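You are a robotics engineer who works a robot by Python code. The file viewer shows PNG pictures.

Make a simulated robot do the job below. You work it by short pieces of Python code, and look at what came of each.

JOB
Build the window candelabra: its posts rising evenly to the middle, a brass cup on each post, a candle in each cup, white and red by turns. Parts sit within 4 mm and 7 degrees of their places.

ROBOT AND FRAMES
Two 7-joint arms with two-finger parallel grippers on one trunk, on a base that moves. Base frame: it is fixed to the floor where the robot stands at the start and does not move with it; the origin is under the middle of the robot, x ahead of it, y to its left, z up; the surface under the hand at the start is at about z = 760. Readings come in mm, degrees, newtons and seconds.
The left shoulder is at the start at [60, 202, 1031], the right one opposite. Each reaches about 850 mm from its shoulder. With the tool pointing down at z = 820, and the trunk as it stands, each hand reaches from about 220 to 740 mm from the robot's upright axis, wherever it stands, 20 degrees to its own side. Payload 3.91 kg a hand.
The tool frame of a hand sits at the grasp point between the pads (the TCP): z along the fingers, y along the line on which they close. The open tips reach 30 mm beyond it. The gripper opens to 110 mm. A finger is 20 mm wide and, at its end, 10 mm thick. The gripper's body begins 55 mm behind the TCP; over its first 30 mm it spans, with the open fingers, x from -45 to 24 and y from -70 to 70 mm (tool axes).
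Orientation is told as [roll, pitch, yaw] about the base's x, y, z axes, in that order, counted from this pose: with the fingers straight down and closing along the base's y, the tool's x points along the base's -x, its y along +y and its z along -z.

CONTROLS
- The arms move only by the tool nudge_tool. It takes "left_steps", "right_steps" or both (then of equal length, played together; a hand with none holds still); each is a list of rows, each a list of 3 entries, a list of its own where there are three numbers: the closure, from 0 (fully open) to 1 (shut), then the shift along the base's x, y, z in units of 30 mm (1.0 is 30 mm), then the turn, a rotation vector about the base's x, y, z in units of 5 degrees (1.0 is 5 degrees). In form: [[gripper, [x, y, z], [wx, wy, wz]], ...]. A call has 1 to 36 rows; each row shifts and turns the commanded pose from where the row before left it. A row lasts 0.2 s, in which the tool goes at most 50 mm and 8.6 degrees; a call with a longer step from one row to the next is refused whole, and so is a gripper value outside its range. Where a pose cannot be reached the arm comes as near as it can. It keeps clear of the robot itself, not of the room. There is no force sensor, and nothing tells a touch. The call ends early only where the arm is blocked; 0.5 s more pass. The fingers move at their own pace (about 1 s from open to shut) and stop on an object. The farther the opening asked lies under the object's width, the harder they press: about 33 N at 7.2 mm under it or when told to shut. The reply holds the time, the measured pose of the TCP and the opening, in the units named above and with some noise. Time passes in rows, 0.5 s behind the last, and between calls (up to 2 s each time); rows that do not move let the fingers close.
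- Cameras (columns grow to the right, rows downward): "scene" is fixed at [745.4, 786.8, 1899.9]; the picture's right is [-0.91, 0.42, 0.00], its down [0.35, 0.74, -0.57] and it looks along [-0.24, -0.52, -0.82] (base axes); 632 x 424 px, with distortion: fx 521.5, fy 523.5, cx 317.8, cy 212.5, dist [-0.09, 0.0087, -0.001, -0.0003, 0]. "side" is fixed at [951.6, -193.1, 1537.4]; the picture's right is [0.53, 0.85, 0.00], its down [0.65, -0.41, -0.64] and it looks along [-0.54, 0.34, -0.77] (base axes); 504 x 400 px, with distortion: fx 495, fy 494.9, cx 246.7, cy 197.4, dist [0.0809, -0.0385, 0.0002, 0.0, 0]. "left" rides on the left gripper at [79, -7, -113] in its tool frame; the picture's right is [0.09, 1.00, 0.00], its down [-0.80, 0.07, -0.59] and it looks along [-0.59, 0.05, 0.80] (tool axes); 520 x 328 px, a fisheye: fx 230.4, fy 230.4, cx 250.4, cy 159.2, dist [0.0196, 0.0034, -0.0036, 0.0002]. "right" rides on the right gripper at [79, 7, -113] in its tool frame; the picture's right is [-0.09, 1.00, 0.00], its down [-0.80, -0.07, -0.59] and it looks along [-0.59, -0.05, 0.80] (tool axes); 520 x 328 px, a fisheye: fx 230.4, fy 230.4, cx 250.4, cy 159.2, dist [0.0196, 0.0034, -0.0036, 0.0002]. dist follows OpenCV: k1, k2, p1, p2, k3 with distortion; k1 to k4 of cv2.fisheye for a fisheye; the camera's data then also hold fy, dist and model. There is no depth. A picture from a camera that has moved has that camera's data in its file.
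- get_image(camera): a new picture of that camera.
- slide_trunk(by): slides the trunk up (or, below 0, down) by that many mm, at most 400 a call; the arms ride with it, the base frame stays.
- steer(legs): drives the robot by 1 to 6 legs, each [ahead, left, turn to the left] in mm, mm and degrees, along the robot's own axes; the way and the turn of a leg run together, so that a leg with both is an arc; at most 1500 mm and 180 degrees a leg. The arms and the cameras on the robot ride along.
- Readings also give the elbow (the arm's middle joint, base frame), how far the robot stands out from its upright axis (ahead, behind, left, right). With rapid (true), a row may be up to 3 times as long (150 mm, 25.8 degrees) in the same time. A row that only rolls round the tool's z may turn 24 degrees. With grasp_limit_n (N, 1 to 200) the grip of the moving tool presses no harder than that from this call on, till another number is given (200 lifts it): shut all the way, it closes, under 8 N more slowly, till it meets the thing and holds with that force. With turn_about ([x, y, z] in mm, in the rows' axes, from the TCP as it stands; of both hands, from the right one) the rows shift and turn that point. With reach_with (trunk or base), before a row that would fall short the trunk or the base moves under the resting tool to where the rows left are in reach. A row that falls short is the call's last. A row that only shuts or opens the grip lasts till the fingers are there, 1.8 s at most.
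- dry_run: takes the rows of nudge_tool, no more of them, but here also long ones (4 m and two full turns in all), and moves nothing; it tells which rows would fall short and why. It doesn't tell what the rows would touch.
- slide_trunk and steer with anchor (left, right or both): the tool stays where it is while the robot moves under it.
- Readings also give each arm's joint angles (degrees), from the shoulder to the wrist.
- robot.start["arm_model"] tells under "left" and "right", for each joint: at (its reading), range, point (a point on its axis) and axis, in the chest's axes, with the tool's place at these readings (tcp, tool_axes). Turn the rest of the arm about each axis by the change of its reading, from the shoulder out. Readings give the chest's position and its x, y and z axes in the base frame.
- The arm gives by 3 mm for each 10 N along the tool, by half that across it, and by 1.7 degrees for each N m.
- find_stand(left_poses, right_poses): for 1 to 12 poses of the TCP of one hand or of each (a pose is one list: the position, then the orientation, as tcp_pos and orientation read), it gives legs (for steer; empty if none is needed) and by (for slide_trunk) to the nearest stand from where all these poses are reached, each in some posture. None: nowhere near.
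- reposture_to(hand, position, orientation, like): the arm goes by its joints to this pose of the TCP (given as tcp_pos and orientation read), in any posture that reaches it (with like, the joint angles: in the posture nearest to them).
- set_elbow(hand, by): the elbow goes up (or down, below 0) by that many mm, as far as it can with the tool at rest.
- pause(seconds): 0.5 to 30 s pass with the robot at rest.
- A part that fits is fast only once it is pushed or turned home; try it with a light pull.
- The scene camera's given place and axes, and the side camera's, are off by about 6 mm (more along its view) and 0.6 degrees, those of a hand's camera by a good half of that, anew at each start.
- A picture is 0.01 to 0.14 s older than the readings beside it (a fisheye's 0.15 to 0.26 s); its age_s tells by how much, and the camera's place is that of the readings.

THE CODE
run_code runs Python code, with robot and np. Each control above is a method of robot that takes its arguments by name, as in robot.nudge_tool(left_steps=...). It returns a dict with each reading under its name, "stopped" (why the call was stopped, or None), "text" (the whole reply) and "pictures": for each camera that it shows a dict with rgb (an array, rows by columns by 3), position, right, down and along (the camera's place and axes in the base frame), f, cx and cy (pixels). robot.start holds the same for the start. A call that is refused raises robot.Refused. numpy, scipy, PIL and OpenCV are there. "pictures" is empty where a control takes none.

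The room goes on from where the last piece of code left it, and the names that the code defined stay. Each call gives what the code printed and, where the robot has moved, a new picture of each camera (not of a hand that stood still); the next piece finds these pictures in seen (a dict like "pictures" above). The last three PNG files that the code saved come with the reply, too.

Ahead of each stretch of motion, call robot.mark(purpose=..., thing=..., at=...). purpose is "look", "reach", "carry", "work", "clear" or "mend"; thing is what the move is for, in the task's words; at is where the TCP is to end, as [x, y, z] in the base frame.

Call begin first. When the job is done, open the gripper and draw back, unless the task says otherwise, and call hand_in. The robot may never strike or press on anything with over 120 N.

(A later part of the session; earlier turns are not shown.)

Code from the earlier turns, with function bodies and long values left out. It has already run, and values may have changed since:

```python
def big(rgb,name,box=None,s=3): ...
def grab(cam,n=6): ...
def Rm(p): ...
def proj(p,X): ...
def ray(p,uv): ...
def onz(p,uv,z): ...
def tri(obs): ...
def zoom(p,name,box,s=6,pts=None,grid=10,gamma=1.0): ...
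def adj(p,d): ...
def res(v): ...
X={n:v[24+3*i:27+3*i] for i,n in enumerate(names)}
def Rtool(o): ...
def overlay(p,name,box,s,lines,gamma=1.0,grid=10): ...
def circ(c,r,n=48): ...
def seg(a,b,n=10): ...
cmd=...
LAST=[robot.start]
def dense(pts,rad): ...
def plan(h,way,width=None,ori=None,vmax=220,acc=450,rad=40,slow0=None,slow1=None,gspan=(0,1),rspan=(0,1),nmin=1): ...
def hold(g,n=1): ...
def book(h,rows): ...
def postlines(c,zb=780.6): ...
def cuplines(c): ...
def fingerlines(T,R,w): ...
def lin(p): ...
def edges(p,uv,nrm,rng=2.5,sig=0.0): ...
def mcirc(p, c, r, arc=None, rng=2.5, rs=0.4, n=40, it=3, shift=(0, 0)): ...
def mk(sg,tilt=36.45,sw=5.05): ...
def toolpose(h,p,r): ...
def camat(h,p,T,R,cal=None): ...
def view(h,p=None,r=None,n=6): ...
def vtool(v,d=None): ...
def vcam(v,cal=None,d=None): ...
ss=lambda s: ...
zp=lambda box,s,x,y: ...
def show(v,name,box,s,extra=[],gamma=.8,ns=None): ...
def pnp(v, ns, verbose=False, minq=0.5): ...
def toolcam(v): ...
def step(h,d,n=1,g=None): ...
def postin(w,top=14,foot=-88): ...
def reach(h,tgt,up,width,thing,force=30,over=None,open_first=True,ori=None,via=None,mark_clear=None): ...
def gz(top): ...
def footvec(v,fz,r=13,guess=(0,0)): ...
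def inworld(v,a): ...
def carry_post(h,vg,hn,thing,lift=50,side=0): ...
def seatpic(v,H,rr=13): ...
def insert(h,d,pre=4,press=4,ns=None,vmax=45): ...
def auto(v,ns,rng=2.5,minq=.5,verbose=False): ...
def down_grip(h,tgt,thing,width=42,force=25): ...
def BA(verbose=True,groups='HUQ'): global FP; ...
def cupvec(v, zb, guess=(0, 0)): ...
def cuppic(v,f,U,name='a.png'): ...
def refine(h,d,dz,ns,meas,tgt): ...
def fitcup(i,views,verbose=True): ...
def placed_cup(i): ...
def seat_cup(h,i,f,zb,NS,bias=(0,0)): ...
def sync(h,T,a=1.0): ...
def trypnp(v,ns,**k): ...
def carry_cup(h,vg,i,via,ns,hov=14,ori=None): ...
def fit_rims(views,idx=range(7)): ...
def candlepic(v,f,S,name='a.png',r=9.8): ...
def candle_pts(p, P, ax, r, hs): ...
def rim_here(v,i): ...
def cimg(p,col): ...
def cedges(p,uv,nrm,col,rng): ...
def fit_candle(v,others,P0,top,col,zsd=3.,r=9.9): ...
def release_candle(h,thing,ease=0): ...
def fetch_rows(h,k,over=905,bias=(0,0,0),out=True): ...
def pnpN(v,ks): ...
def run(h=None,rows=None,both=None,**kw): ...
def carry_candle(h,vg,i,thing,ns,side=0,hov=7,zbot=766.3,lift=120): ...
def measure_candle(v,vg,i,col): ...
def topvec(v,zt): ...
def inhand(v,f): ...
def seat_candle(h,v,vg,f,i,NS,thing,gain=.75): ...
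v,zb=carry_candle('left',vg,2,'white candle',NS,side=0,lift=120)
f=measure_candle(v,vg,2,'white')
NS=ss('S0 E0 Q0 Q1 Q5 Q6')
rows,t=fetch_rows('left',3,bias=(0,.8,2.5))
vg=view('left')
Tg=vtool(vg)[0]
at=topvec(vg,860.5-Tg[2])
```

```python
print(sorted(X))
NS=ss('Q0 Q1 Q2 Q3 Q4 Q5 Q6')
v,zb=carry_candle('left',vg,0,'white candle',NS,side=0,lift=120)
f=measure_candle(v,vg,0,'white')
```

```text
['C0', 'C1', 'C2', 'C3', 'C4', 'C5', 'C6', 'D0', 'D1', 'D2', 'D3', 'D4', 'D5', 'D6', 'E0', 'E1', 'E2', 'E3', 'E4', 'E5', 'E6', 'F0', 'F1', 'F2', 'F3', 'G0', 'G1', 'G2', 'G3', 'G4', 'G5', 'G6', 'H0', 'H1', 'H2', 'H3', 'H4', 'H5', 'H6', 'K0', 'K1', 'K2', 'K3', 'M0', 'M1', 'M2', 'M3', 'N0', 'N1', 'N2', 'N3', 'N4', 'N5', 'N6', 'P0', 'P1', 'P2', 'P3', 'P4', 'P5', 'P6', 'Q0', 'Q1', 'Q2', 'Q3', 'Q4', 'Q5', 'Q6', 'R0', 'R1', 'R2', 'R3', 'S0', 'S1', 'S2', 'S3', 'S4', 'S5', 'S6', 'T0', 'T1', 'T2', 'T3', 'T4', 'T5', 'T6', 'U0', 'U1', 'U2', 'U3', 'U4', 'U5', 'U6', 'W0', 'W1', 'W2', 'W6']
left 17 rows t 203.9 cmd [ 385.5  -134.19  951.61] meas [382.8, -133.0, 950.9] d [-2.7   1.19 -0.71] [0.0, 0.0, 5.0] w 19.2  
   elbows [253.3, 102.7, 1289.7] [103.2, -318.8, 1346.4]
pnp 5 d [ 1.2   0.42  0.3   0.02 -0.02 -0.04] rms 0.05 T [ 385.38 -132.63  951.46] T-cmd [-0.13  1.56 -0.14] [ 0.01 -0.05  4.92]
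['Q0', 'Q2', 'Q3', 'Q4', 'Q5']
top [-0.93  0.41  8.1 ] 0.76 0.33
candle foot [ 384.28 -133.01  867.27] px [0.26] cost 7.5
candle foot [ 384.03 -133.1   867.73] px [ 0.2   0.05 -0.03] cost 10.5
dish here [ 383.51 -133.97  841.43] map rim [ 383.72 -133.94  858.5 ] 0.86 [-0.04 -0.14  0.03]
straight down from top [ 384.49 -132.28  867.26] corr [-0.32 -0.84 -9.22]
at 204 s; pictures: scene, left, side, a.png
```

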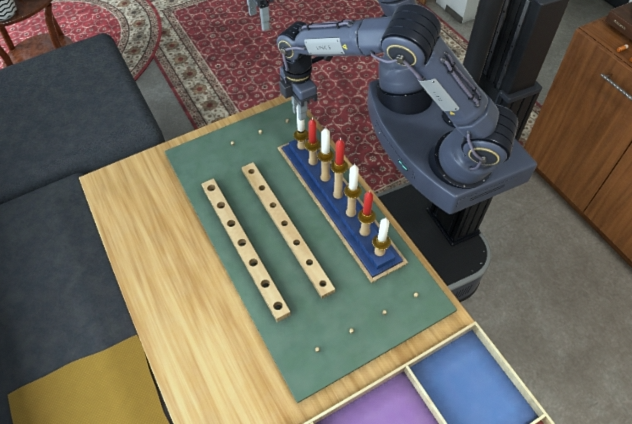

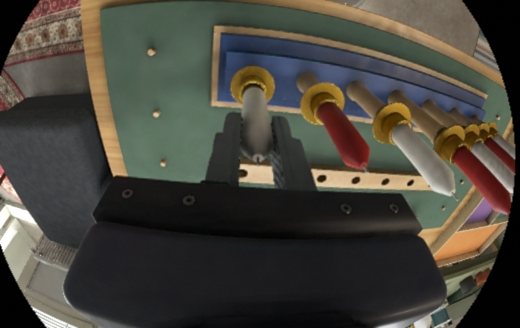

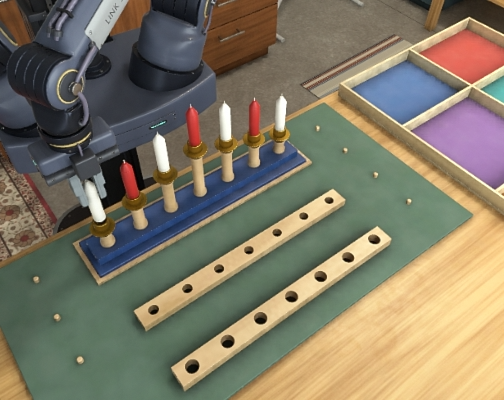

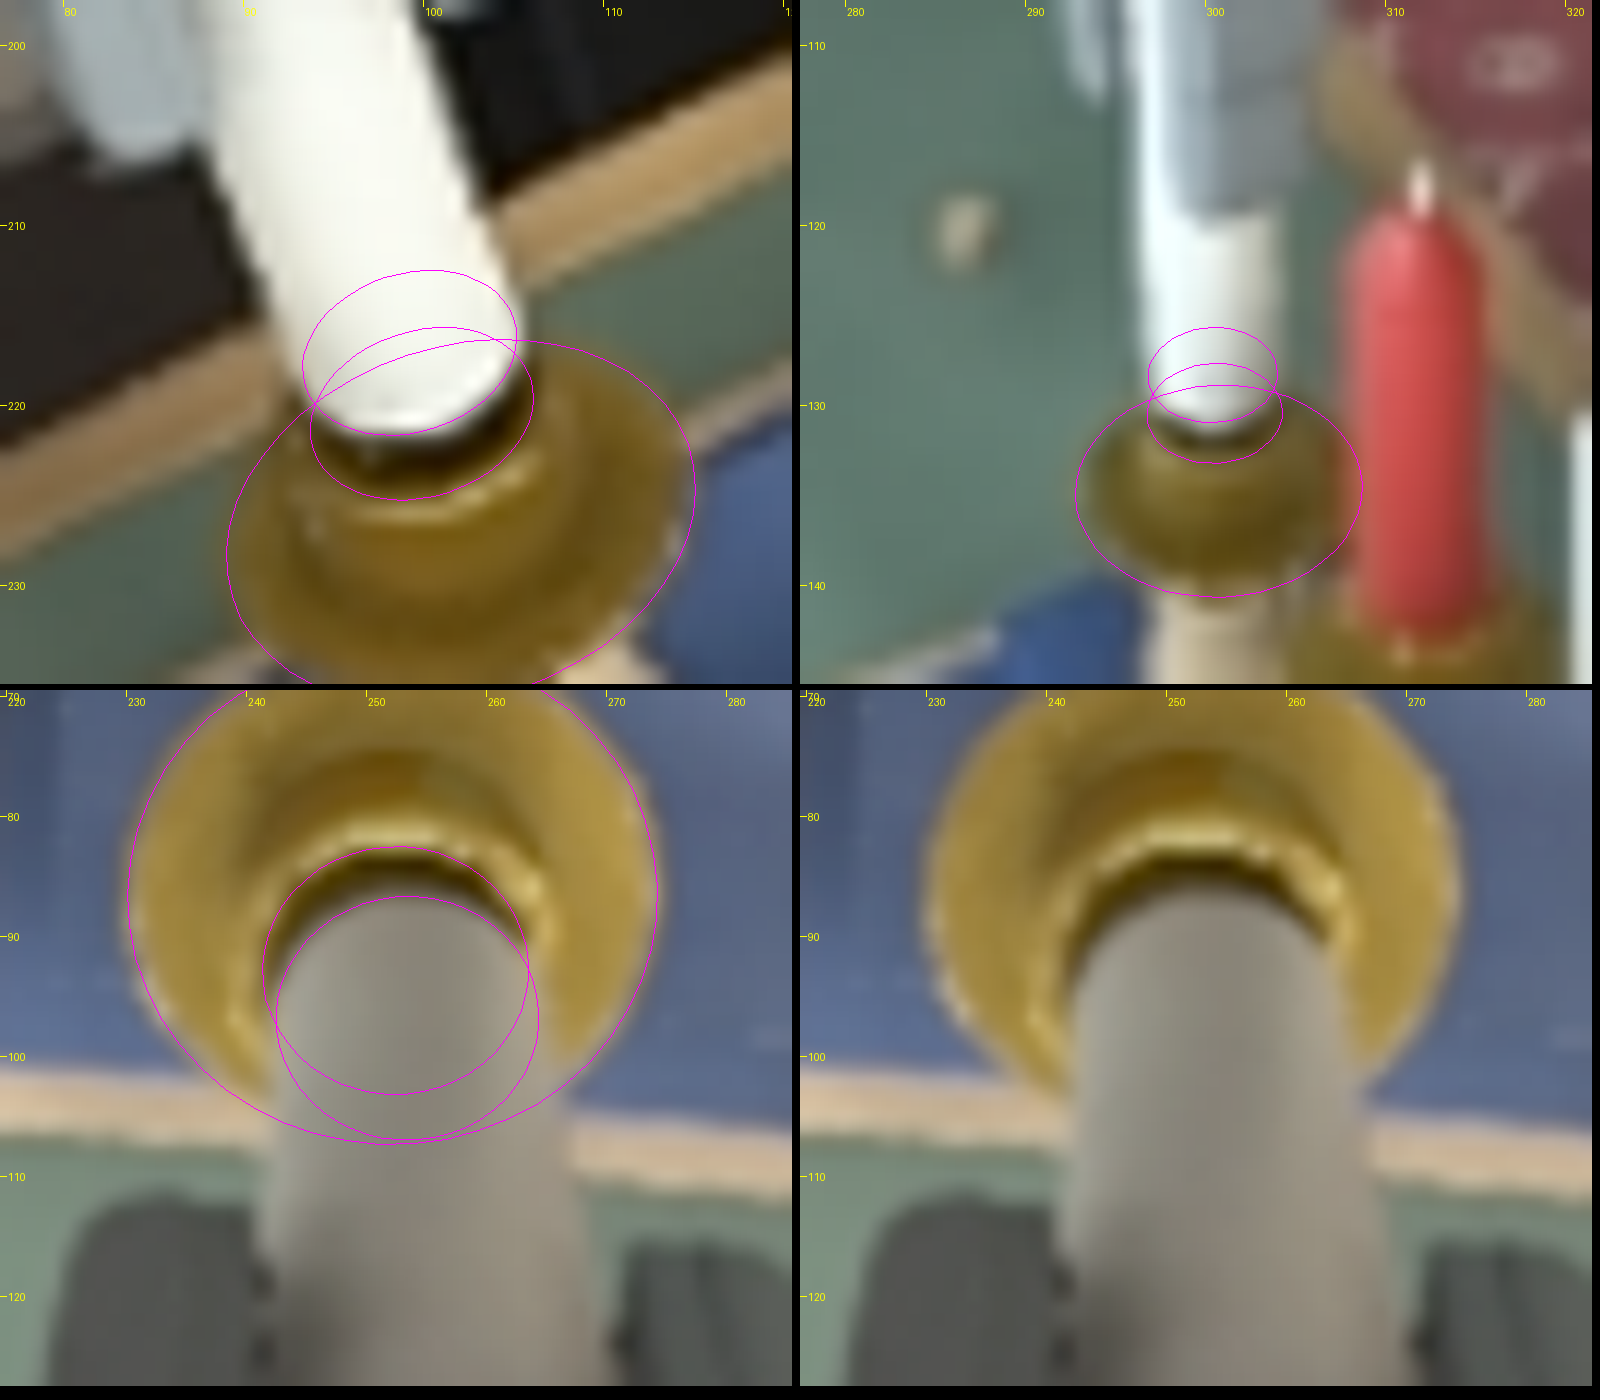

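```python
v3=seat_candle('left',v,vg,f+[.2,0,0],0,NS,'white candle',gain=.7)
```

```text
left 6 rows t 205.3 cmd [ 385.02 -133.23  926.06] meas [385.1, -133.9, 926.8] d [ 0.08 -0.67  0.74] [-0.1, 0.1, 5.0] w 19.2  
   elbows [261.1, 93.2, 1283.5] [100.2, -320.3, 1345.4]
pnp 4 d [ 0.34 -0.38  1.4  -0.03 -0.03  0.02] rms 0.08 T [ 386.02 -134.22  928.11] T-cmd [ 1.   -0.99  2.05] [-0.1   0.1   4.98]
TCP - expected seat [ 1.   -0.99  1.55]
top [-0.93  0.41  8.1 ] 0.76 0.33
top [-0.74  0.34  8.1 ] 0.77 0.38
left 1 rows t 206.1 cmd [ 385.02 -133.23  926.06] meas [384.5, -134.7, 926.4] d [-0.52 -1.47  0.34] [-0.1, 0.1, 5.0] w 40.2  
   elbows [259.3, 97.1, 1283.4] [101.6, -317.0, 1345.5]
pnp 4 d [ 1.42  1.12 -0.16 -0.04 -0.02  0.01] rms 0.13 T [ 386.31 -132.98  926.1 ] T-cmd [1.3  0.25 0.04] [-0.16  0.11  5.02]
top [-0.58 -0.66  8.1 ] 0.63 0.41
top over rim [ 2.09  0.28 75.7 ]
at 206 s; pictures: scene, left, side, c.png
```

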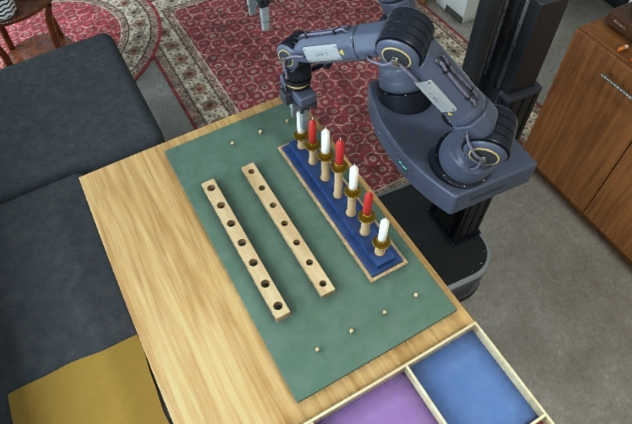

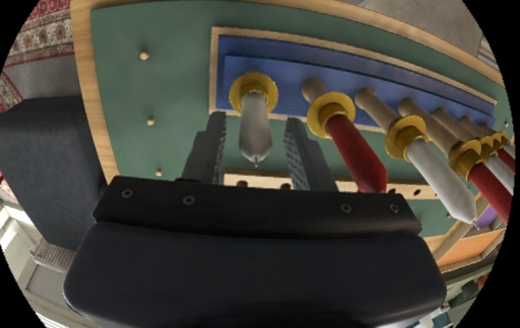

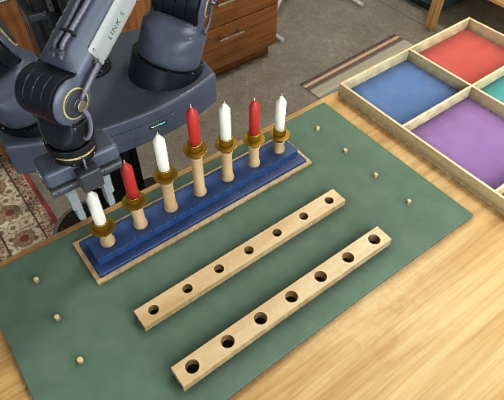

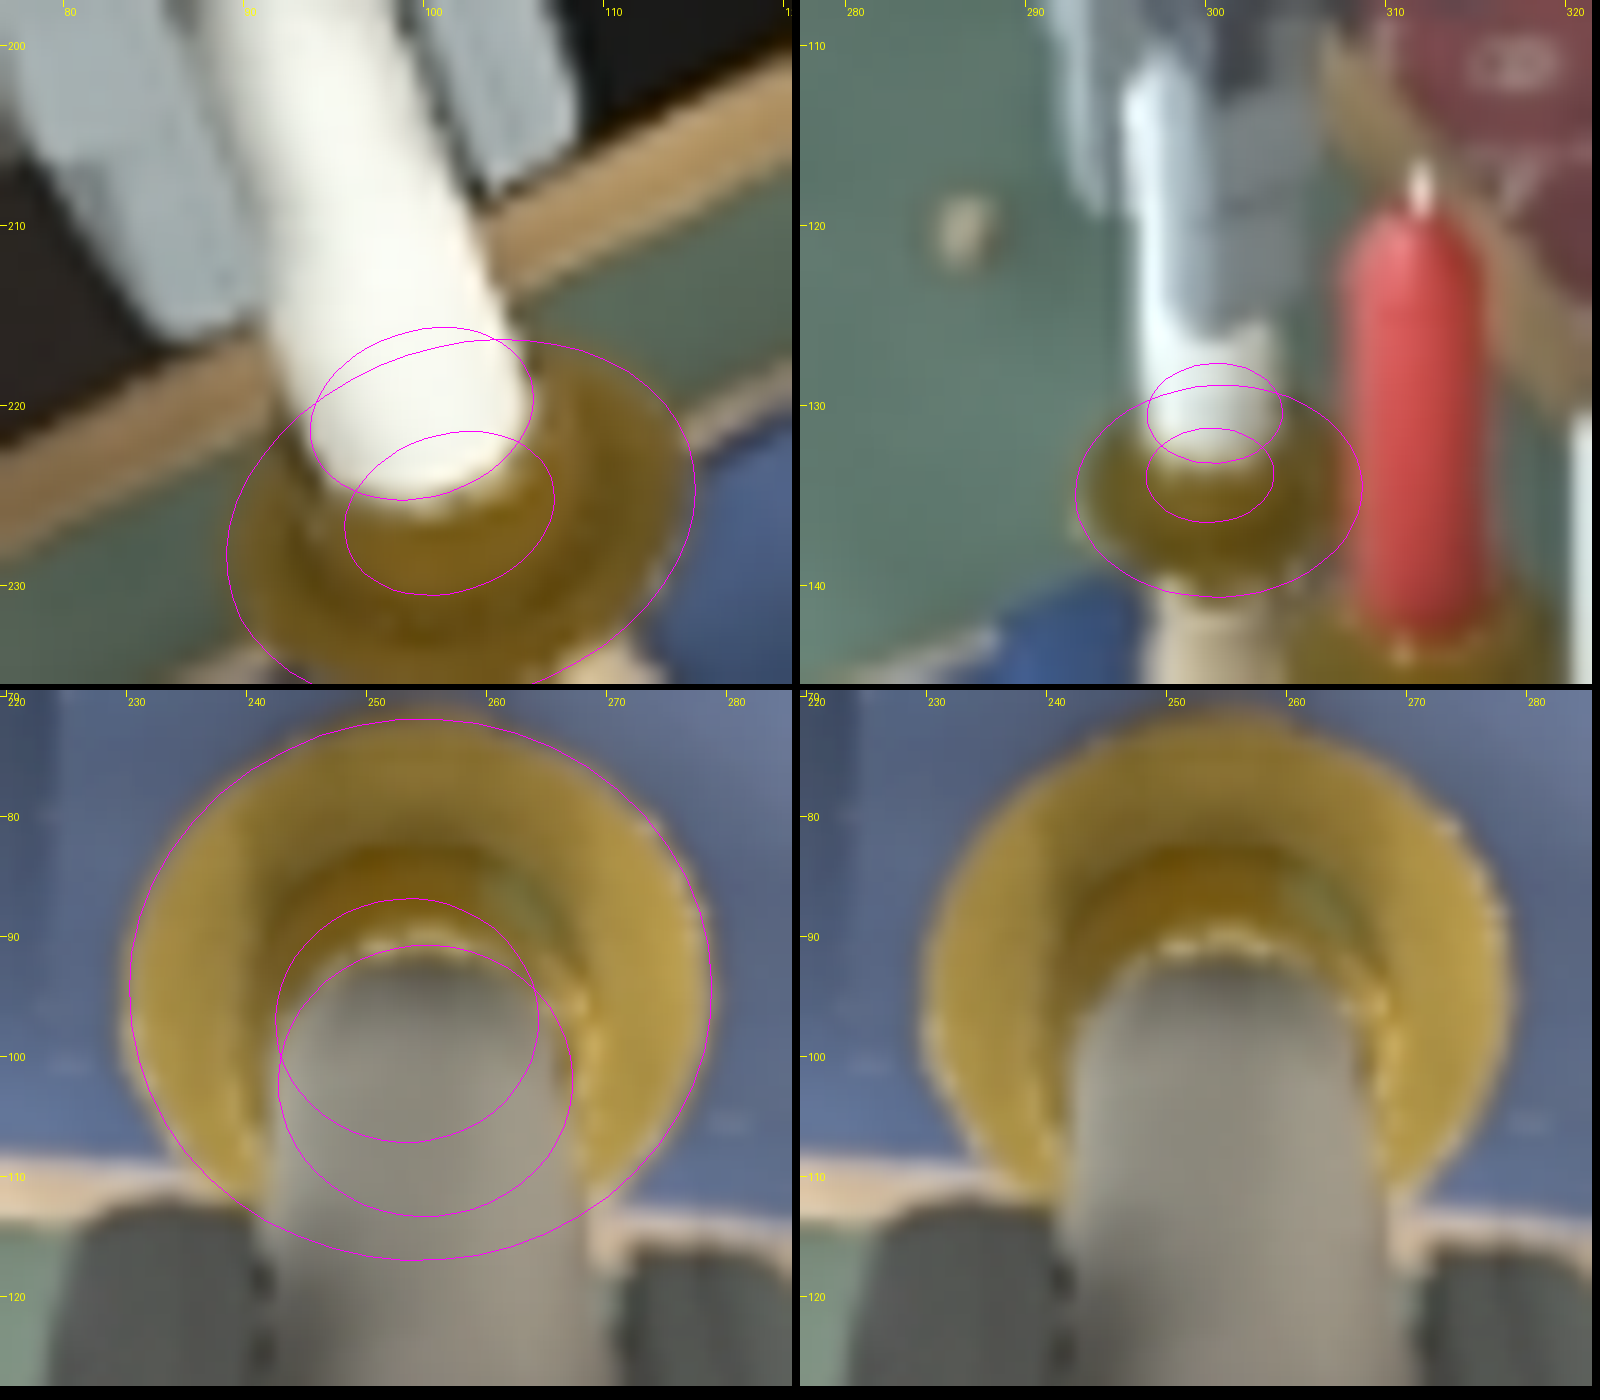

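```python
def finalpics():
    L=[]
    for i in range(7):
        H=X['H%d'%i]; z=858.55+24*min(i,6-i); c=np.array([H[0],H[1],z])
        L+=[circ(c-[0,0,17],22),circ(c+[0,0,76],2.5),circ(c+[0,0,64],9.8),np.array([c+[0,0,76],c+[0,0,83]])]
    sv=view('side',n=8); sc=view('scene',n=8)
    overlay(vcam(sv),'a.png',(70,85,310,275),6,L,gamma=.9); overlay(vcam(sc),'b.png',(275,100,415,275),8,L,gamma=.9)
    return sv,sc
sv,sc=finalpics()
```

```text
at 206 s; pictures: a.png, b.png
```

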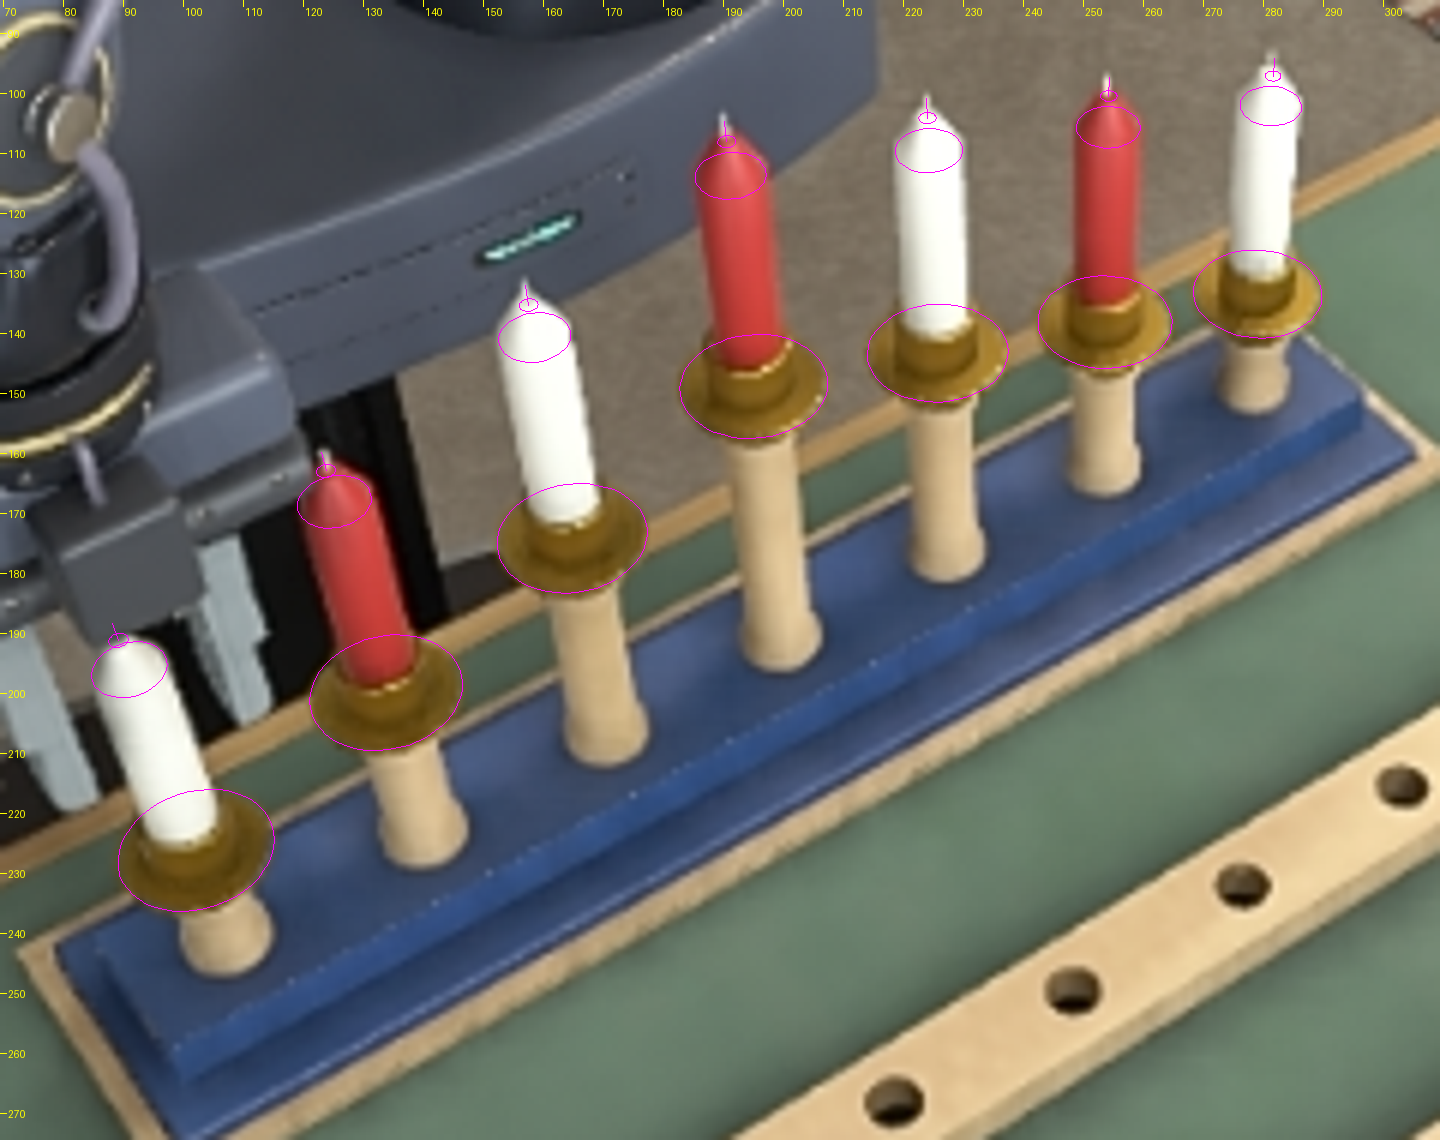

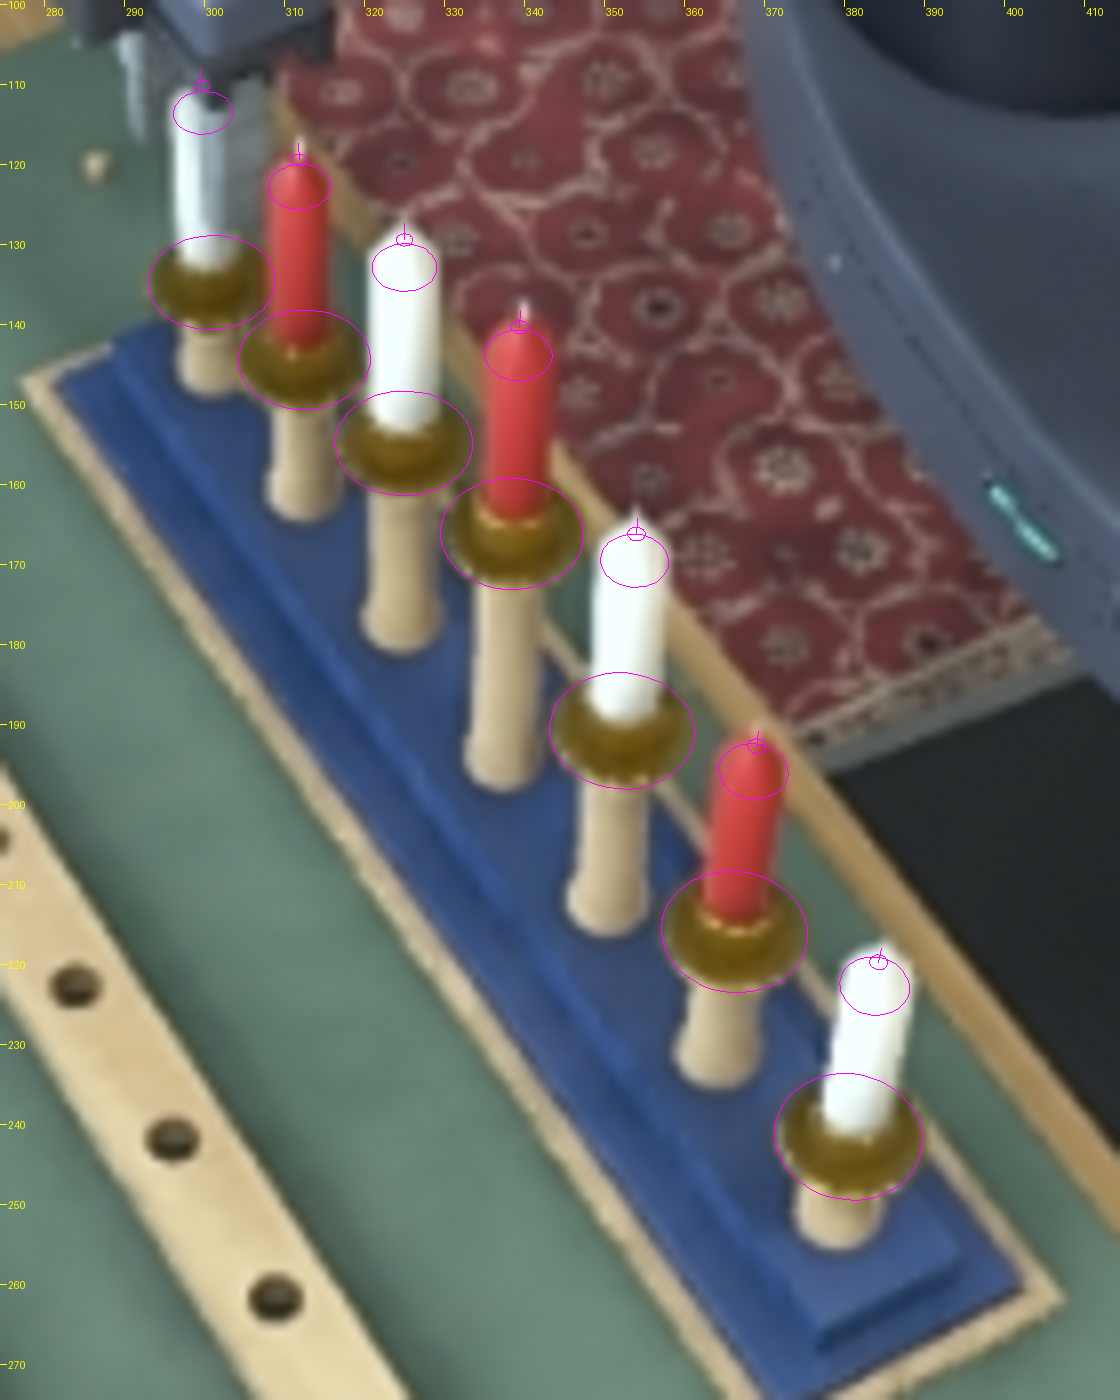

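```python
c=cmd['left']['p']; end=np.array([420,410,1085.])
rows=plan('left',[[c[0]+3,c[1],1040],[450,0,1110],end],width=110,rad=[45,80],slow0=(25,100),vmax=260,gspan=(.3,.75))
robot.mark(purpose='clear',thing='candelabra',at=end.tolist())
r=run('left',rows)
sv,sc=finalpics()
```

```text
left 17 rows t 210.1 cmd [ 420.  410. 1085.] meas [419.7, 408.7, 1084.9] d [-0.3 -1.3 -0.1] [0.1, 0.0, 4.6] w 109.8  
   elbows [124.1, 318.9, 1341.3] [100.7, -316.5, 1346.4]
at 210 s; pictures: scene, left, side, a.png, b.png
```

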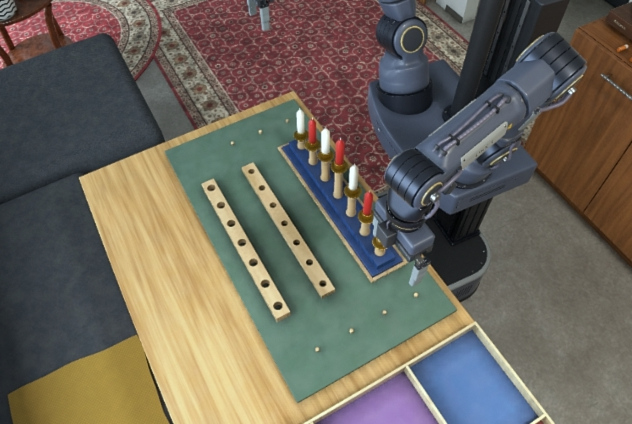

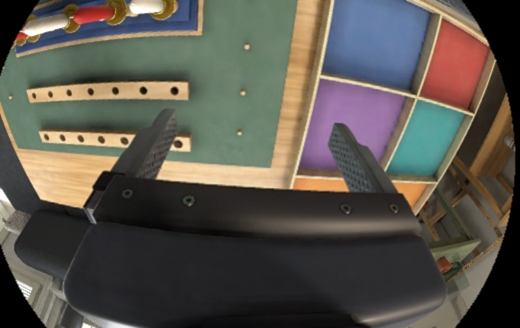

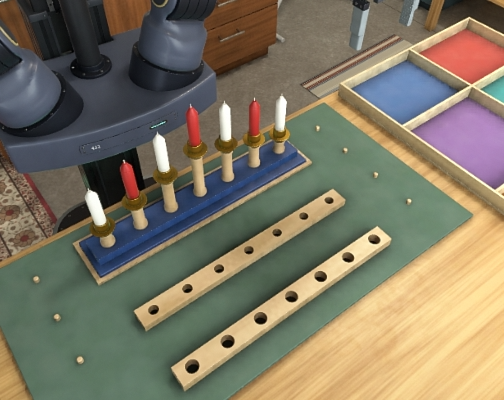

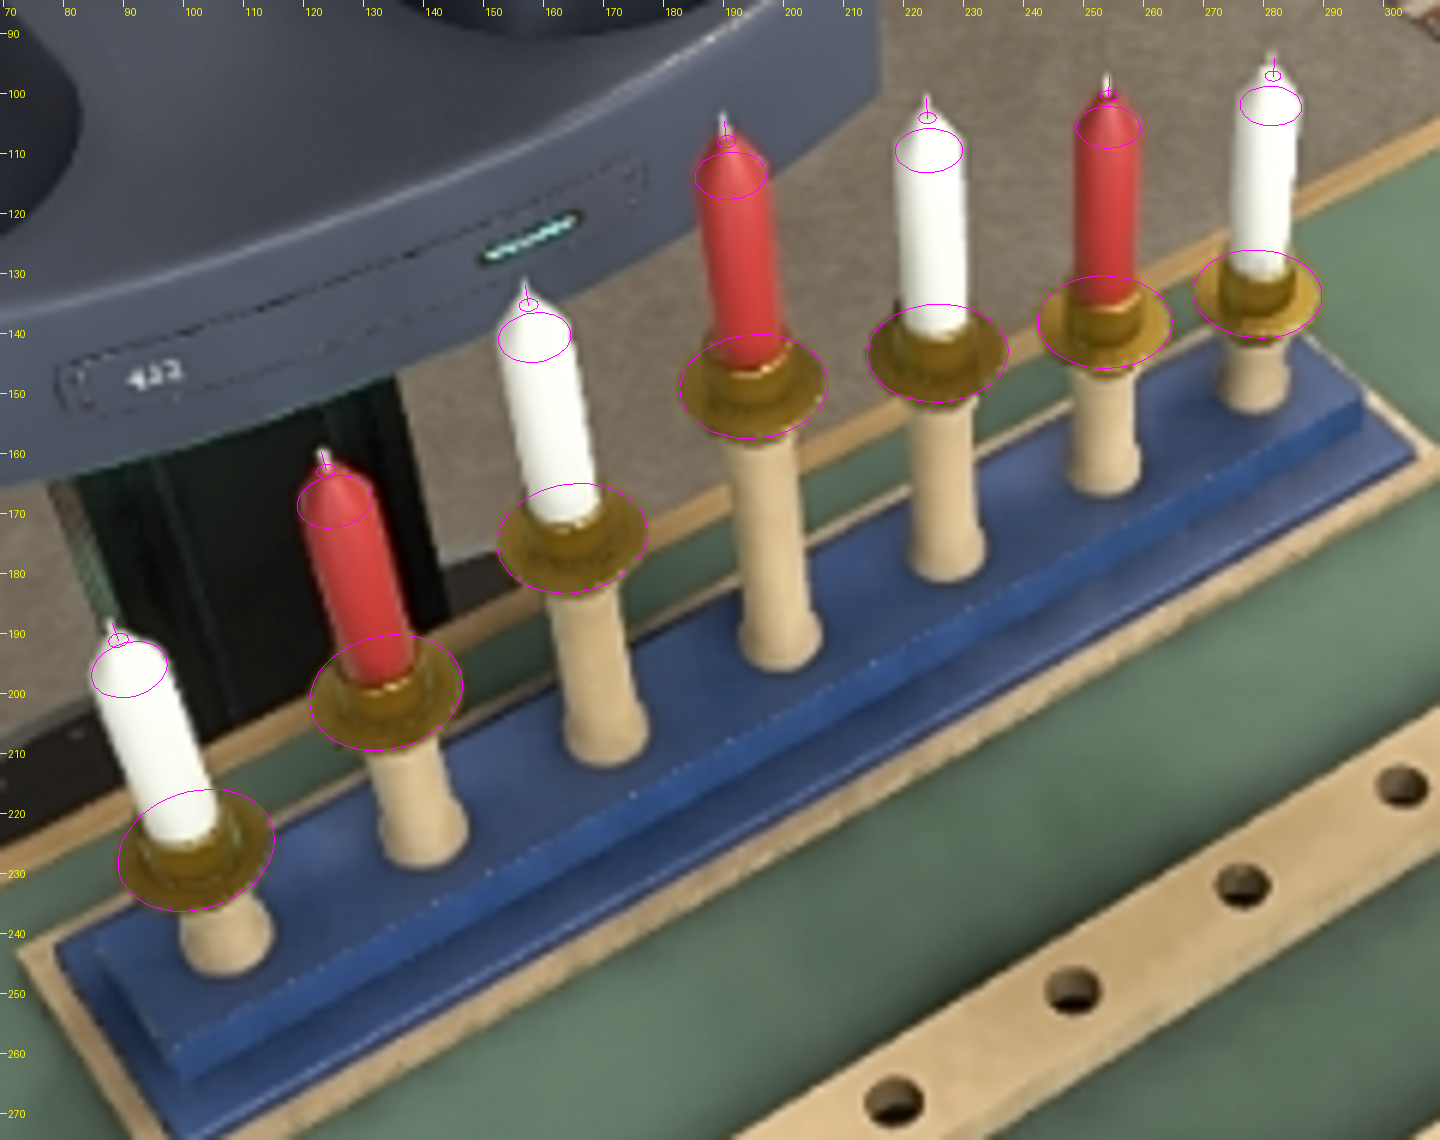

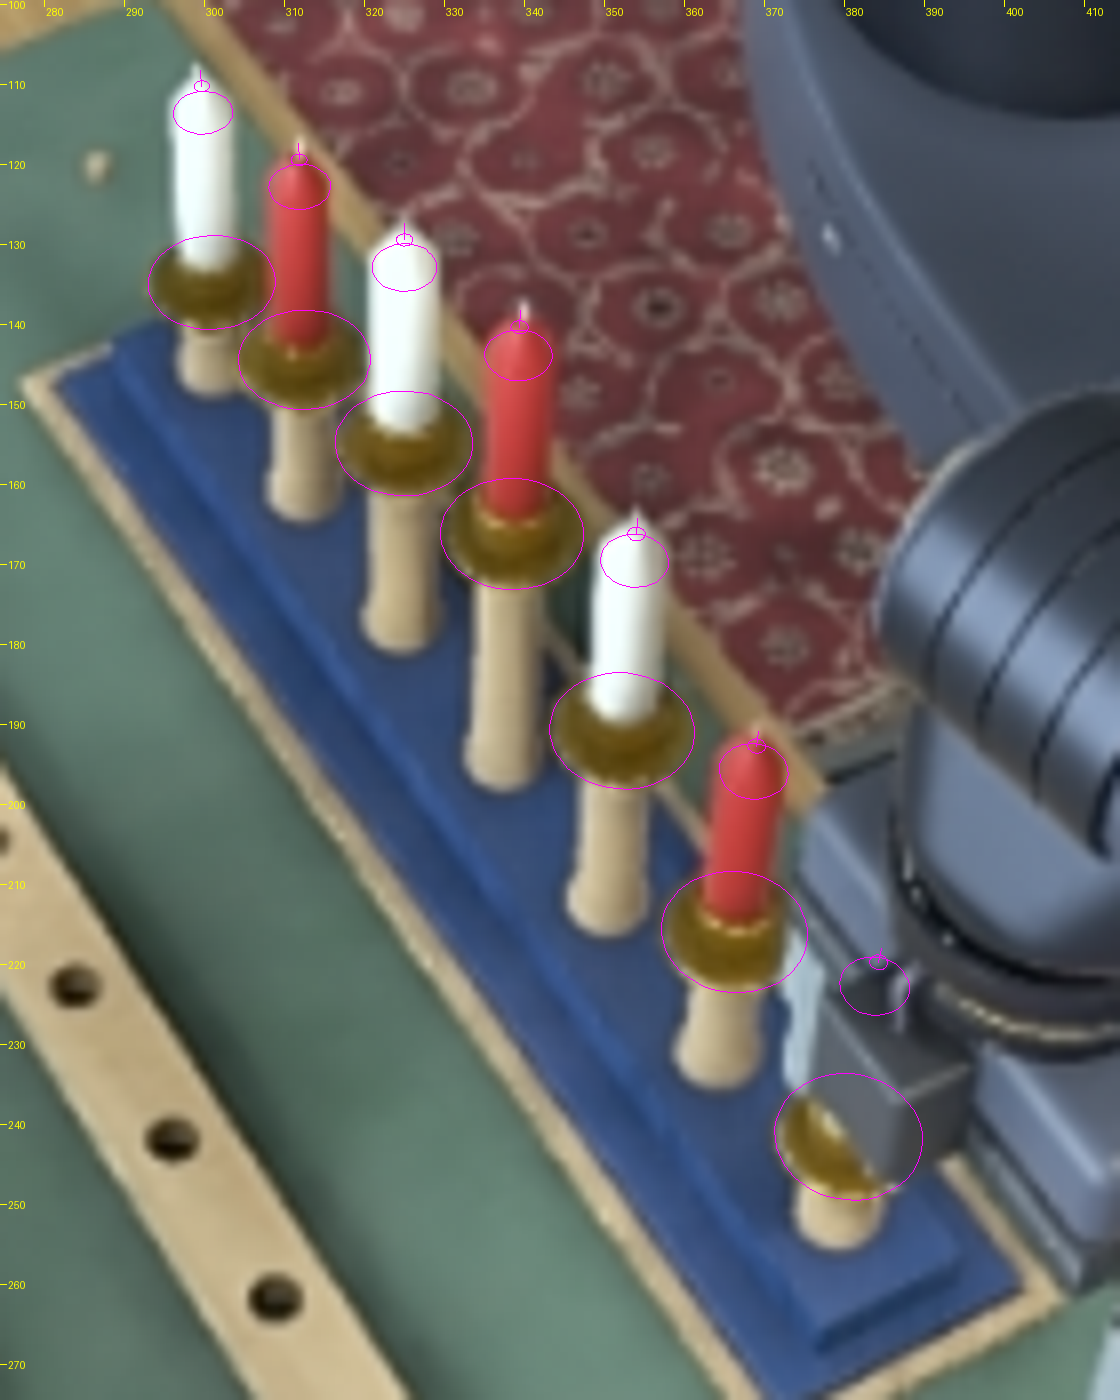

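Request:
hand_in()

```text
Handed in.
```

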